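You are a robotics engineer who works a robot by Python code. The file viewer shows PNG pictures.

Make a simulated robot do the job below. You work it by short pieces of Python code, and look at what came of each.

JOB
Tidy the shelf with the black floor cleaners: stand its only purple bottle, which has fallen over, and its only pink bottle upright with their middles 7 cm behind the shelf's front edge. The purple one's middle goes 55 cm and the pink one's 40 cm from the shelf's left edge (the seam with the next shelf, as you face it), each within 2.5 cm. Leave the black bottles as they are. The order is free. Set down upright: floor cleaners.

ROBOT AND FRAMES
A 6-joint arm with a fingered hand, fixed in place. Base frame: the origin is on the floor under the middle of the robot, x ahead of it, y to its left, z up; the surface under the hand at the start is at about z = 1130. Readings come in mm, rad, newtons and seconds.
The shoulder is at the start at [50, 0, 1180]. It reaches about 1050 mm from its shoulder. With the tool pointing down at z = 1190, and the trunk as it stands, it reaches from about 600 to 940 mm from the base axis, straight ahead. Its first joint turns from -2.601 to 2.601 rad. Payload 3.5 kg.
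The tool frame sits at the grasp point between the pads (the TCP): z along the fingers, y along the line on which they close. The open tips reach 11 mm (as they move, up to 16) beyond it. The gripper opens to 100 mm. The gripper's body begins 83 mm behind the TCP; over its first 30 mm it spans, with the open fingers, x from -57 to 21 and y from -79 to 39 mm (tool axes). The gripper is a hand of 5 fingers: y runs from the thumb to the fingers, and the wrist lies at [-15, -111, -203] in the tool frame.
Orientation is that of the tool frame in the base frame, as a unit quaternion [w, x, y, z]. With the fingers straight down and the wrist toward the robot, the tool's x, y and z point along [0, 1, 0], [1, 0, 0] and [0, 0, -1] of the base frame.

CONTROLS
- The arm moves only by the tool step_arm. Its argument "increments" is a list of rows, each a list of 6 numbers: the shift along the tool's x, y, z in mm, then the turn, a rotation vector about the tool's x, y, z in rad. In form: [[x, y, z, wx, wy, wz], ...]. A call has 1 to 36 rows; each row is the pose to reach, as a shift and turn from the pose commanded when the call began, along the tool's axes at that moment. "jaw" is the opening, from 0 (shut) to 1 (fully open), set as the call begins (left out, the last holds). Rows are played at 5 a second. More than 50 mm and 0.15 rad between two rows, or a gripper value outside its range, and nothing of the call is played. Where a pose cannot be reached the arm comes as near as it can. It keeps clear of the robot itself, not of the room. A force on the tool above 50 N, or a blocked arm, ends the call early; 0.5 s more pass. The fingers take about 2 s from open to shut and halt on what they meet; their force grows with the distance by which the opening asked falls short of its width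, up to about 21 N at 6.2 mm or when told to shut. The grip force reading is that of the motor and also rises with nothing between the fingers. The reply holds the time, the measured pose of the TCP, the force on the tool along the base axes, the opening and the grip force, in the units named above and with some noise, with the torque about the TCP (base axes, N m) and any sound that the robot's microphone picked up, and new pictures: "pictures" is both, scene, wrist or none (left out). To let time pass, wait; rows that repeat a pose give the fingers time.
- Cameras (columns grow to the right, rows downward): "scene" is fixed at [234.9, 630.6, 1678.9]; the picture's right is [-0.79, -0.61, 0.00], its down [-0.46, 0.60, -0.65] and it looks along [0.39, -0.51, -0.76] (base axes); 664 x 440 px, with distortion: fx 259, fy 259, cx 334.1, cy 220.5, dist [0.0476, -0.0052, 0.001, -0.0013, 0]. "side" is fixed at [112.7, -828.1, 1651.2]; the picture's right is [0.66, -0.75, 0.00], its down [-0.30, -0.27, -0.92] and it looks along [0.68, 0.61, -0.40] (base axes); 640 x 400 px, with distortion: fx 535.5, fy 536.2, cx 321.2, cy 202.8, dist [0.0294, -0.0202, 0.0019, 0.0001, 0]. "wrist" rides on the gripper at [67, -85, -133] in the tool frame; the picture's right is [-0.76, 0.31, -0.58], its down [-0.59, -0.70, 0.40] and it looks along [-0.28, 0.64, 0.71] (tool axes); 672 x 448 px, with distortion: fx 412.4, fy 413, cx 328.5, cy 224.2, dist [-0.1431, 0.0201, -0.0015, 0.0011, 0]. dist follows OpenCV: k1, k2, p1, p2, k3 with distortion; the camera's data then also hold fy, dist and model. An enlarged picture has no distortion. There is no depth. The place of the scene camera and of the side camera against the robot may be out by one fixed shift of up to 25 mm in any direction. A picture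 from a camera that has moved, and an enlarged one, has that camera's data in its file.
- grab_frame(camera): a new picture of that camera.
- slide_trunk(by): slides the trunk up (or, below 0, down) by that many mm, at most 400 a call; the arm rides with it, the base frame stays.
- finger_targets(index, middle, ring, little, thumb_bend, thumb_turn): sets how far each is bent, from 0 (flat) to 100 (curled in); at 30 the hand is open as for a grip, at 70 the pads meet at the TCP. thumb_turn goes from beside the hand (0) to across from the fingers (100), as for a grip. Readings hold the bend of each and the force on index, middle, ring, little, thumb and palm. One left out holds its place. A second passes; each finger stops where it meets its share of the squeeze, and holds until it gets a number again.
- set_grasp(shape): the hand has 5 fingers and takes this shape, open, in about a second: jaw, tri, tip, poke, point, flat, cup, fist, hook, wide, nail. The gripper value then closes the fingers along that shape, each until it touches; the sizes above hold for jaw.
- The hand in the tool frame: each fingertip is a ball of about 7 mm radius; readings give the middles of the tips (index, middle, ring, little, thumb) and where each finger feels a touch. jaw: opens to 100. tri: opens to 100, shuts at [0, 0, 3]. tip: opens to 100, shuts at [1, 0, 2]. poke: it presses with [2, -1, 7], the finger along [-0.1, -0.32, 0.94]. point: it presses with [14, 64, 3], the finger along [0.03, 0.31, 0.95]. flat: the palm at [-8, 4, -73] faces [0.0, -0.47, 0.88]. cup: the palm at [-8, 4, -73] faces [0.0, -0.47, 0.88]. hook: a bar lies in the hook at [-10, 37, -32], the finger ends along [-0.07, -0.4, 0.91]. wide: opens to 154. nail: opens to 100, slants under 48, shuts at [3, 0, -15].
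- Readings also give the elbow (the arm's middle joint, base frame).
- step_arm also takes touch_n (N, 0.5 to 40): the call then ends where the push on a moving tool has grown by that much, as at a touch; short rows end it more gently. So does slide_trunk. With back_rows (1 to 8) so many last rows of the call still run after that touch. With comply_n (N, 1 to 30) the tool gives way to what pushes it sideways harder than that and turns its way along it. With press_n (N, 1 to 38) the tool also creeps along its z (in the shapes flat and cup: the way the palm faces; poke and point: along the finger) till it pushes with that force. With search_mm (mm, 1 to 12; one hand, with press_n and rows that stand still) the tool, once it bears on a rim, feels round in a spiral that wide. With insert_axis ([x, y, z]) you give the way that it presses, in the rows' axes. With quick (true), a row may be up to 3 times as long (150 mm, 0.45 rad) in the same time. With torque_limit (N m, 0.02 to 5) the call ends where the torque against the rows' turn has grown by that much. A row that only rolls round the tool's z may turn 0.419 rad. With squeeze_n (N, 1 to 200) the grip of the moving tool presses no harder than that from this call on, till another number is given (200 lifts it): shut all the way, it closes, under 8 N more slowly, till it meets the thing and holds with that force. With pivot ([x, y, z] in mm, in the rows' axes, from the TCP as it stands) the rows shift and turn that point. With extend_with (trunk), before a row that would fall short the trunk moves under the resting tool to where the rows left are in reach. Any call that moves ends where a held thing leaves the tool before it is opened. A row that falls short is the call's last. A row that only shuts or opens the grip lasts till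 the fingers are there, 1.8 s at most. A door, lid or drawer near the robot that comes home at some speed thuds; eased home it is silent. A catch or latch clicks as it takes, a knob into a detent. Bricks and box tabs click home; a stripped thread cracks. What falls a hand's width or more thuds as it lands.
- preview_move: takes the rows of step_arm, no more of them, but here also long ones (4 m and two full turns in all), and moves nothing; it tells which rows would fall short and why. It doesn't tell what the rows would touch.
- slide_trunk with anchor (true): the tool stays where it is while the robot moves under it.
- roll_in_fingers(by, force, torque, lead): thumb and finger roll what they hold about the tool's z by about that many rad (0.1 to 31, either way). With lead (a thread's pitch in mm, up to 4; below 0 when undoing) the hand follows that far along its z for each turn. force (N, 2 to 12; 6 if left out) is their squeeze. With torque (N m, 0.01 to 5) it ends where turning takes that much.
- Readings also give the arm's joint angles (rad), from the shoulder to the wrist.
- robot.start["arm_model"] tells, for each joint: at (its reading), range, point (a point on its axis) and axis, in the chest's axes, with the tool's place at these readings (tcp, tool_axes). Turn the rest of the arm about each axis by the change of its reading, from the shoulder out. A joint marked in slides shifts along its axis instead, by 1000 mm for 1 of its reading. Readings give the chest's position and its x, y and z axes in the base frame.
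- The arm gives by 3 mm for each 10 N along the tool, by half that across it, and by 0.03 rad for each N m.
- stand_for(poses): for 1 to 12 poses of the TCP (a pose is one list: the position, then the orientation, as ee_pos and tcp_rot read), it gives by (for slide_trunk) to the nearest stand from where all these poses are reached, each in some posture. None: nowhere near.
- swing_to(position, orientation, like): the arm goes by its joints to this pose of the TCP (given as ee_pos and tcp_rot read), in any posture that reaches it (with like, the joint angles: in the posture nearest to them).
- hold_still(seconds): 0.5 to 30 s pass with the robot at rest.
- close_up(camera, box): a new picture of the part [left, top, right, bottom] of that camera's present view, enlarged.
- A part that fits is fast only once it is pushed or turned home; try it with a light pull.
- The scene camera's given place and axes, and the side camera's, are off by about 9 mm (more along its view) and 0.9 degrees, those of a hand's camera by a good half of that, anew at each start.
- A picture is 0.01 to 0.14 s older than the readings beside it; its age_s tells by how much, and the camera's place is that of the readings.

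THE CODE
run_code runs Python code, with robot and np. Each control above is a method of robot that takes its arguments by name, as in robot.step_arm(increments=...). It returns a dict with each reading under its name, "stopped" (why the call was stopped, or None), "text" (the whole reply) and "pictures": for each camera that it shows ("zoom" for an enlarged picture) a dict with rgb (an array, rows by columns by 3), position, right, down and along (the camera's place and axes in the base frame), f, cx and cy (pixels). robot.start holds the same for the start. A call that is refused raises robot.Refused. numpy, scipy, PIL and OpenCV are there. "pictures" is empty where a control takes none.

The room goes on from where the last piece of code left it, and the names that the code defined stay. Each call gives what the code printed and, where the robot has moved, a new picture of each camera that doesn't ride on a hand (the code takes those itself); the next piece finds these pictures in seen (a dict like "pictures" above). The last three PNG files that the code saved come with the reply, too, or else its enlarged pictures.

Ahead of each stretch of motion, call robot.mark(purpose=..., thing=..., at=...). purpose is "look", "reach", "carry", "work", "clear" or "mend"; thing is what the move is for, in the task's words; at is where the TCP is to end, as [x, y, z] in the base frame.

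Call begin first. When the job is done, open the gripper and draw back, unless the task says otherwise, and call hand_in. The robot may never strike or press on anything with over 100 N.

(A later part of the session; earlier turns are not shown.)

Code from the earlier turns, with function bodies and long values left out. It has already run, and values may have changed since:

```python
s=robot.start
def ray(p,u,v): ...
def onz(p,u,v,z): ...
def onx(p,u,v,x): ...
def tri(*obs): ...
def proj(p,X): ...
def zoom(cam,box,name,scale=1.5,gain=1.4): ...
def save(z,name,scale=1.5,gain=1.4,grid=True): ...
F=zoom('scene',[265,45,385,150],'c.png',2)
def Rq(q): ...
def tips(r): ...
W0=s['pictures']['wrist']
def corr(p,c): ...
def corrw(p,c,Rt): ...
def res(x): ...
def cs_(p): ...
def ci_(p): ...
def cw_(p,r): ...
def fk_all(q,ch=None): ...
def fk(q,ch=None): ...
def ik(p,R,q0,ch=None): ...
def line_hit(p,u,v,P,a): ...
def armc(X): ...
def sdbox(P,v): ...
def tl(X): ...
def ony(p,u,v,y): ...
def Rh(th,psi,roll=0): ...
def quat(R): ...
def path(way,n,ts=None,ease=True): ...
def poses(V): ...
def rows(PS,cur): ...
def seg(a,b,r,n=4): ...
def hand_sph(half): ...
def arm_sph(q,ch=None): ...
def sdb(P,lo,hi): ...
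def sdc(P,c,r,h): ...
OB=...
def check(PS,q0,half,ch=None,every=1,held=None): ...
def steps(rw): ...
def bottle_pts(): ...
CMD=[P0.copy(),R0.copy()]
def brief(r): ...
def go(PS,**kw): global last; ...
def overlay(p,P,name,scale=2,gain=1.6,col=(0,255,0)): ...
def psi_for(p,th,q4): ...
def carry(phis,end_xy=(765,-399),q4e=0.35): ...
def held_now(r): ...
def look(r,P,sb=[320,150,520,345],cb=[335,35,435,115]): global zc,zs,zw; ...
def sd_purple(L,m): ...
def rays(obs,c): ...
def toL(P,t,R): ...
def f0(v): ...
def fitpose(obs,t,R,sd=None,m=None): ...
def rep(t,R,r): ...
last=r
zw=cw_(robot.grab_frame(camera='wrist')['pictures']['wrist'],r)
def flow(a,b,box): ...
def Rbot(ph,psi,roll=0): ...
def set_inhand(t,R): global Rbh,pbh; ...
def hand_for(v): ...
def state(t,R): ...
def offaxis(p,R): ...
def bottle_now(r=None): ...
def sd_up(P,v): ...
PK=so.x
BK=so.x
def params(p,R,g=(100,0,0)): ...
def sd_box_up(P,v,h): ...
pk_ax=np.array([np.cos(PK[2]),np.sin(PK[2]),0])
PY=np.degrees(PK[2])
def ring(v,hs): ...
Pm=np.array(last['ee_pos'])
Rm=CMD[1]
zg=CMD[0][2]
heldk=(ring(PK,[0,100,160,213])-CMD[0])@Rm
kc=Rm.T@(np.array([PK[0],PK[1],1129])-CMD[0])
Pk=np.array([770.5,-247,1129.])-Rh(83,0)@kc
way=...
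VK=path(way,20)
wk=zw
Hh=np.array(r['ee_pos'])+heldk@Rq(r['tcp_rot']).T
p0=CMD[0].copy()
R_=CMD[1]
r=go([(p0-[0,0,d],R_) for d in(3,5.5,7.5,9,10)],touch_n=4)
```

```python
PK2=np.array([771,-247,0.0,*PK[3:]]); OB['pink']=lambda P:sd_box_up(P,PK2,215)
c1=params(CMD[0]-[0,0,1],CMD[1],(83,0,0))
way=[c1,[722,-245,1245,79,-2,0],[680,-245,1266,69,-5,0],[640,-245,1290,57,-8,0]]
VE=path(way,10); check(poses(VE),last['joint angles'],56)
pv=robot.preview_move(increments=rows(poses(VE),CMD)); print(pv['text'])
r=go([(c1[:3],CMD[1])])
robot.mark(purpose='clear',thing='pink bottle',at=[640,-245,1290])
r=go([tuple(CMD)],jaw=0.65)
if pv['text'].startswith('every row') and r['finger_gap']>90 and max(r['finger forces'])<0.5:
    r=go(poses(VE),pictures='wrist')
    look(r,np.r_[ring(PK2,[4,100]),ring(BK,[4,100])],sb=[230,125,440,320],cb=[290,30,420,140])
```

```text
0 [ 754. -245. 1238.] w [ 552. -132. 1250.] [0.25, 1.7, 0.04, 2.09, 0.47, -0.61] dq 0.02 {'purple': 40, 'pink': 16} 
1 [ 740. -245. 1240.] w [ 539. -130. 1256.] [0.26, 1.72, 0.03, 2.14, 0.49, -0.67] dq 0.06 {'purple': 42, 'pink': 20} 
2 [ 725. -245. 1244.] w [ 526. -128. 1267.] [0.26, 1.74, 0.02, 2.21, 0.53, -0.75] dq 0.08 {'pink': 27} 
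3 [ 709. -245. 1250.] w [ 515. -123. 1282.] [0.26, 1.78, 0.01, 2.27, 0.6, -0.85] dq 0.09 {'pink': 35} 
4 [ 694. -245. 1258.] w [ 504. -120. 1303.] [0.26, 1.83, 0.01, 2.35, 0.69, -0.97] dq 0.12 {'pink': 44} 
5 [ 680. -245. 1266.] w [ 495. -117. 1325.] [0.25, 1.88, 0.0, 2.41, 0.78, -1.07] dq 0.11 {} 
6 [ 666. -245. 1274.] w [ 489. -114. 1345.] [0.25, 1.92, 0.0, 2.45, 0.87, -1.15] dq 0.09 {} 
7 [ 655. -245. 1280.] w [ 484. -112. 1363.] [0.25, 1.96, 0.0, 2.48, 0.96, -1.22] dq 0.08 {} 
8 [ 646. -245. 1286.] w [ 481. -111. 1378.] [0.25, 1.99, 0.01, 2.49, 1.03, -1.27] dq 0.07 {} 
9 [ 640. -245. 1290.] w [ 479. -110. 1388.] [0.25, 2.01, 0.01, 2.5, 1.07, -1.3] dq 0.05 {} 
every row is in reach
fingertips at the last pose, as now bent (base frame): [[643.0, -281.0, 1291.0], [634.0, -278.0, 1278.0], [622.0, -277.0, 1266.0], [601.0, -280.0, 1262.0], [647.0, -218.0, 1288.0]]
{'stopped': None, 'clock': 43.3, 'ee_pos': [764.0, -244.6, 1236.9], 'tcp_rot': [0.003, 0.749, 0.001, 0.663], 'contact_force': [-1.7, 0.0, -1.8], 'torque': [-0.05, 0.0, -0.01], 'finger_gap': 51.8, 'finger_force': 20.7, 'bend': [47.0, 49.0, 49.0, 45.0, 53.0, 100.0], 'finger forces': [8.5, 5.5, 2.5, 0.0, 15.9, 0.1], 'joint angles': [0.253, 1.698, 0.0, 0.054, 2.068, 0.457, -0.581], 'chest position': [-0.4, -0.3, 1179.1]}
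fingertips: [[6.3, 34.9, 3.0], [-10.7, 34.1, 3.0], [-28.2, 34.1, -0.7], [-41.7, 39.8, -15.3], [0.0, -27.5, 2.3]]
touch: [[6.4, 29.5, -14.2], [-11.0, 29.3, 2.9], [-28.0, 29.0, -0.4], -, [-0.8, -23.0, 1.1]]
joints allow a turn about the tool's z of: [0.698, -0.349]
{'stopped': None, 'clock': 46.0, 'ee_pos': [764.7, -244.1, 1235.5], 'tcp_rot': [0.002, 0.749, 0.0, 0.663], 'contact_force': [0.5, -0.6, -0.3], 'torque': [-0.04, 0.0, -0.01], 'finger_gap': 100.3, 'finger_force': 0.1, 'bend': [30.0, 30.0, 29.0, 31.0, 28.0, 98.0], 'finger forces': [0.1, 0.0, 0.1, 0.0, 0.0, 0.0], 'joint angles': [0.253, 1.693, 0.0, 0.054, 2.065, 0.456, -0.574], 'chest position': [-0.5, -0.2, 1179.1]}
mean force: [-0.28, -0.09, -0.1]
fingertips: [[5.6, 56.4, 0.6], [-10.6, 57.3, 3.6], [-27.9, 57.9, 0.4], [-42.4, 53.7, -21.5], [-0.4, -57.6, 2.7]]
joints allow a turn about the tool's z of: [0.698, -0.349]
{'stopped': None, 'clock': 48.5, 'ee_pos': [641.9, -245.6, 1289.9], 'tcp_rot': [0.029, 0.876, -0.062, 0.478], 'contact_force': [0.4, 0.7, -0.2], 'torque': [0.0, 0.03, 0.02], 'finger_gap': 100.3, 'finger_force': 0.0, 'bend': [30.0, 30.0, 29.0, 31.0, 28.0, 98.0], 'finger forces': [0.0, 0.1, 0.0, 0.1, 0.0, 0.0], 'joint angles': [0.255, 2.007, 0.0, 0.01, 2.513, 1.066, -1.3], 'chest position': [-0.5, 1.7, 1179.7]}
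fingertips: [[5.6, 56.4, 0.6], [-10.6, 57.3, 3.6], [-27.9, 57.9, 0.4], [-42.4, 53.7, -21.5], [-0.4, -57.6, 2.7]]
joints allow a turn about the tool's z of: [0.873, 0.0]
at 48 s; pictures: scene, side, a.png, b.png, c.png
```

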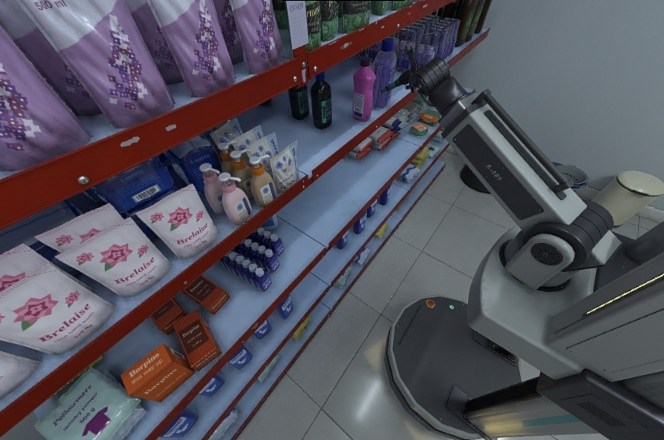

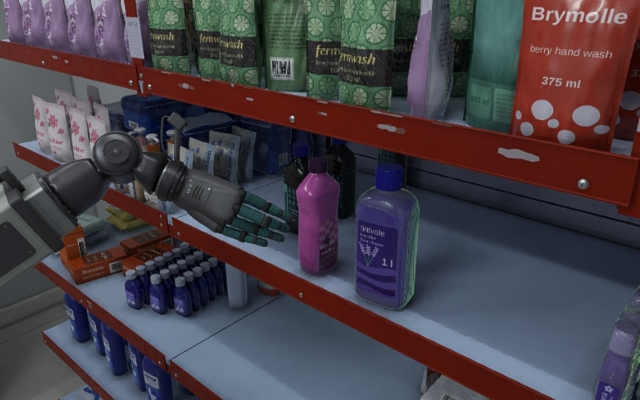

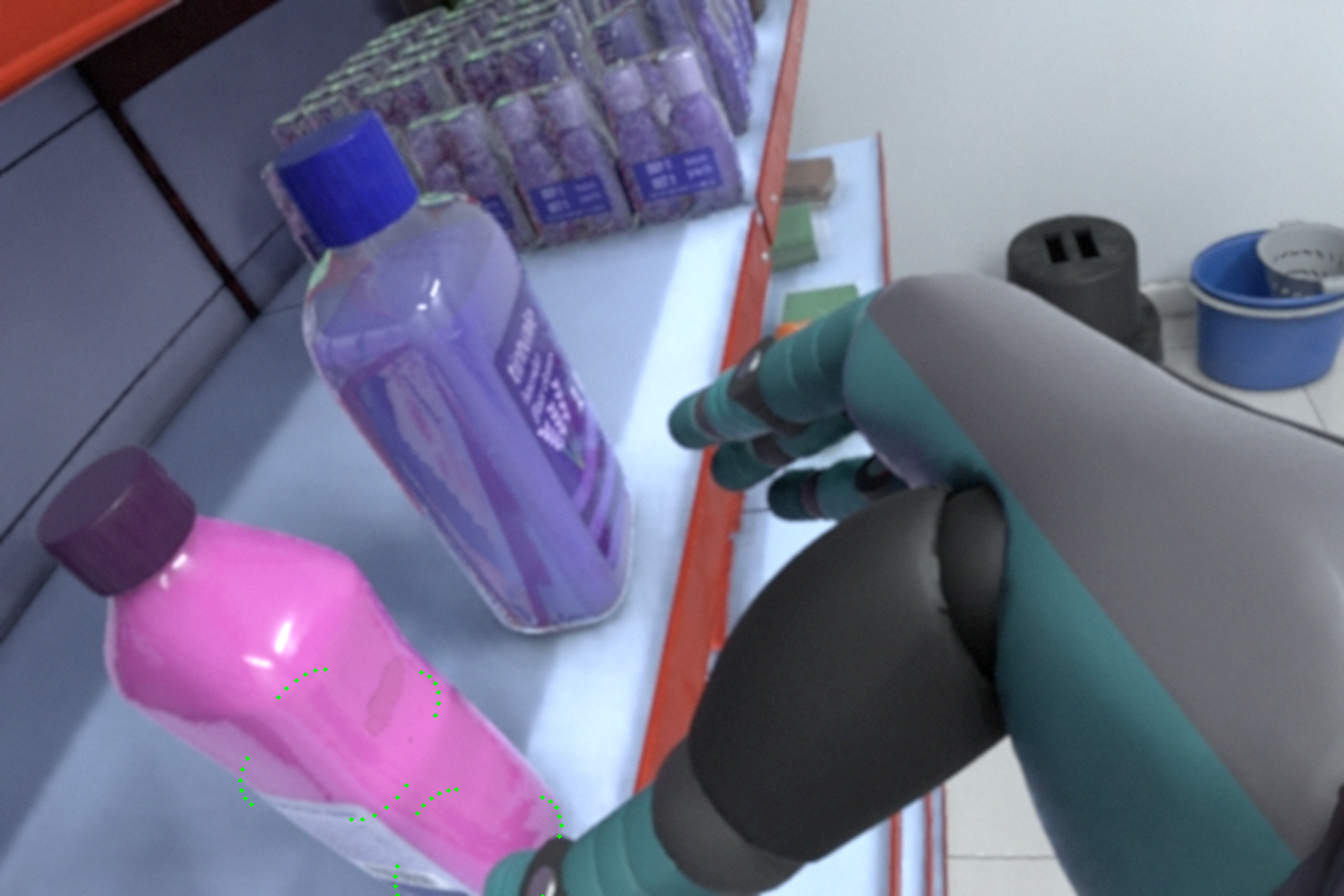

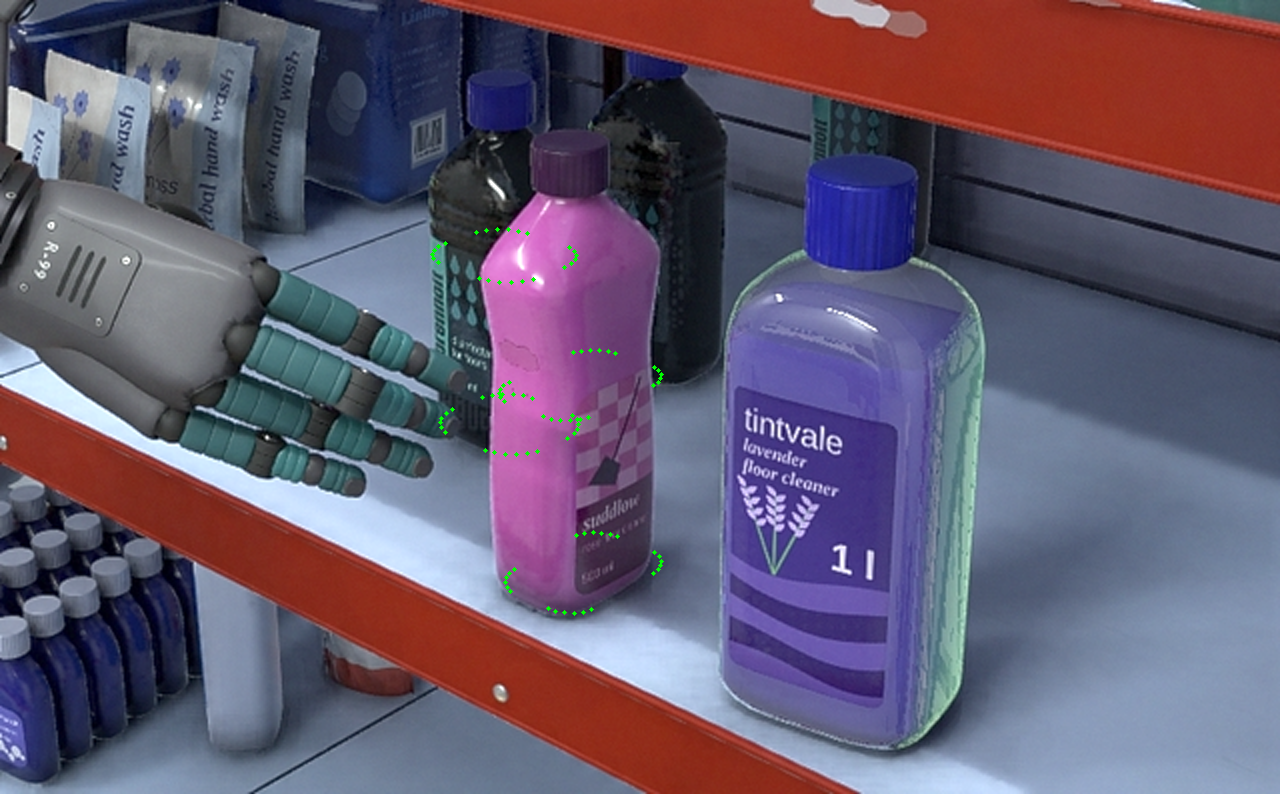

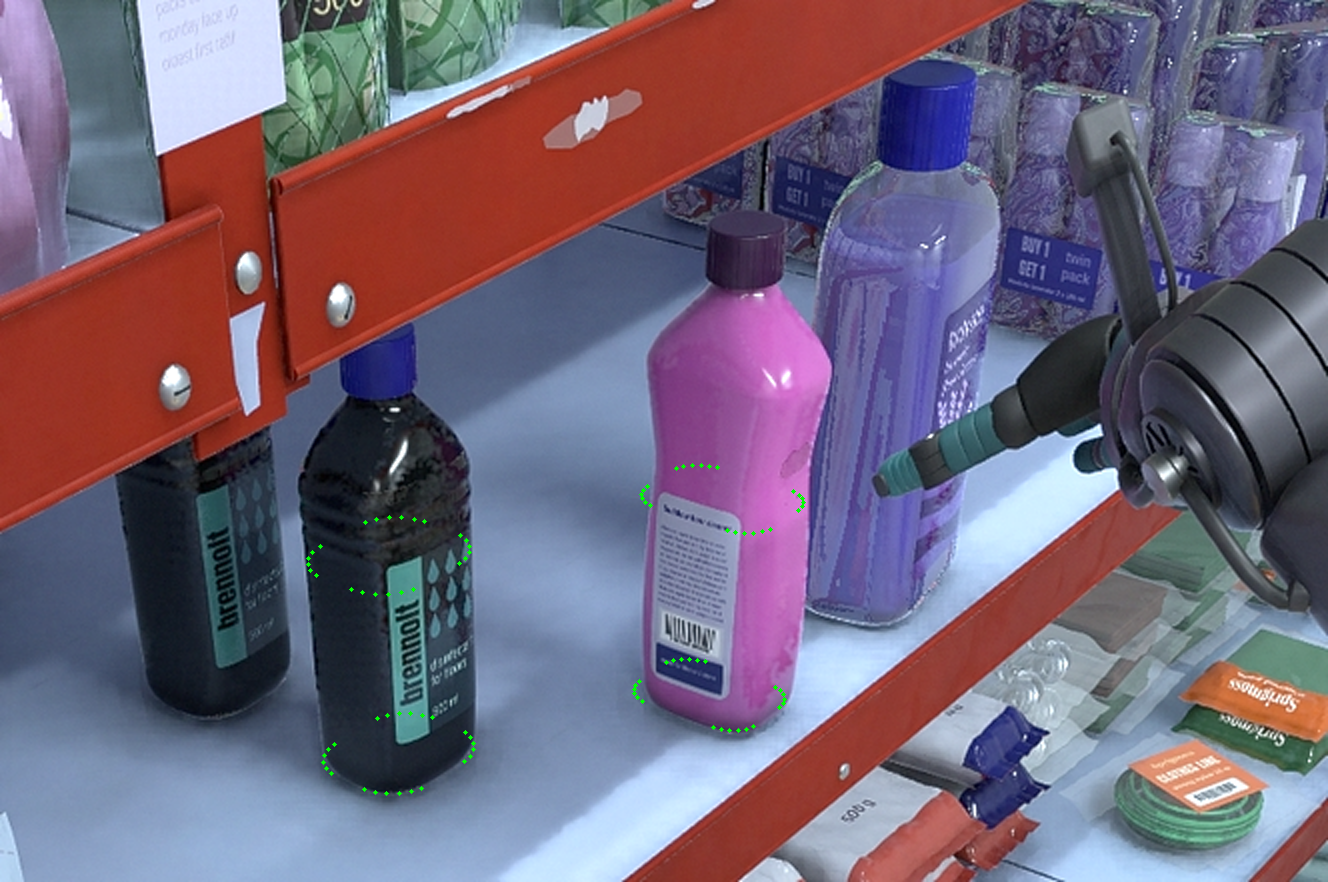

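```python
rv,_=tri((zs,250,346),(zc,422,385.5),(cw_(W0,s),235,393)); print('rivet',rv)
for n,a,b,c in(('pink',(285,71),(373,111.5),(47,248)),('purple',(431,85.5),(465.5,37),(162,70))):
    X,e=tri((zs,*a),(zc,*b)); X3,e3=tri((zs,*a),(zc,*b),(zw,*c))
    lip=698.7+(X[1]+262)*0.007
    print(n,X,e,X3,e3,'from seam %.0f'%(153-X[1]),'behind lip face %.0f, behind board edge %.0f'%(X[0]-lip,X[0]-lip-6))
print('black cap now',tri((zs,251,39),(cs_(F),310,125)))
```

```text
rivet [ 698.5 -261.8 1108.7]
pink [ 767.6 -246.8 1343.6] [0.5, 0.5] [ 767.  -247.8 1343. ] [0.7, 1.5, 1.8] from seam 400 behind lip face 69, behind board edge 63
purple [ 766.8 -396.4 1364. ] [0.0, 0.0] [ 766.6 -396.5 1363.6] [0.4, 0.4, 0.8] from seam 549 behind lip face 69, behind board edge 63
black cap now (array([ 863.7, -111.9, 1317.3]), [5.1, 5.1])
at 48 s; pictures: none, as the robot has not moved
```

Request:
hand_in()

```text
Handed in.
```

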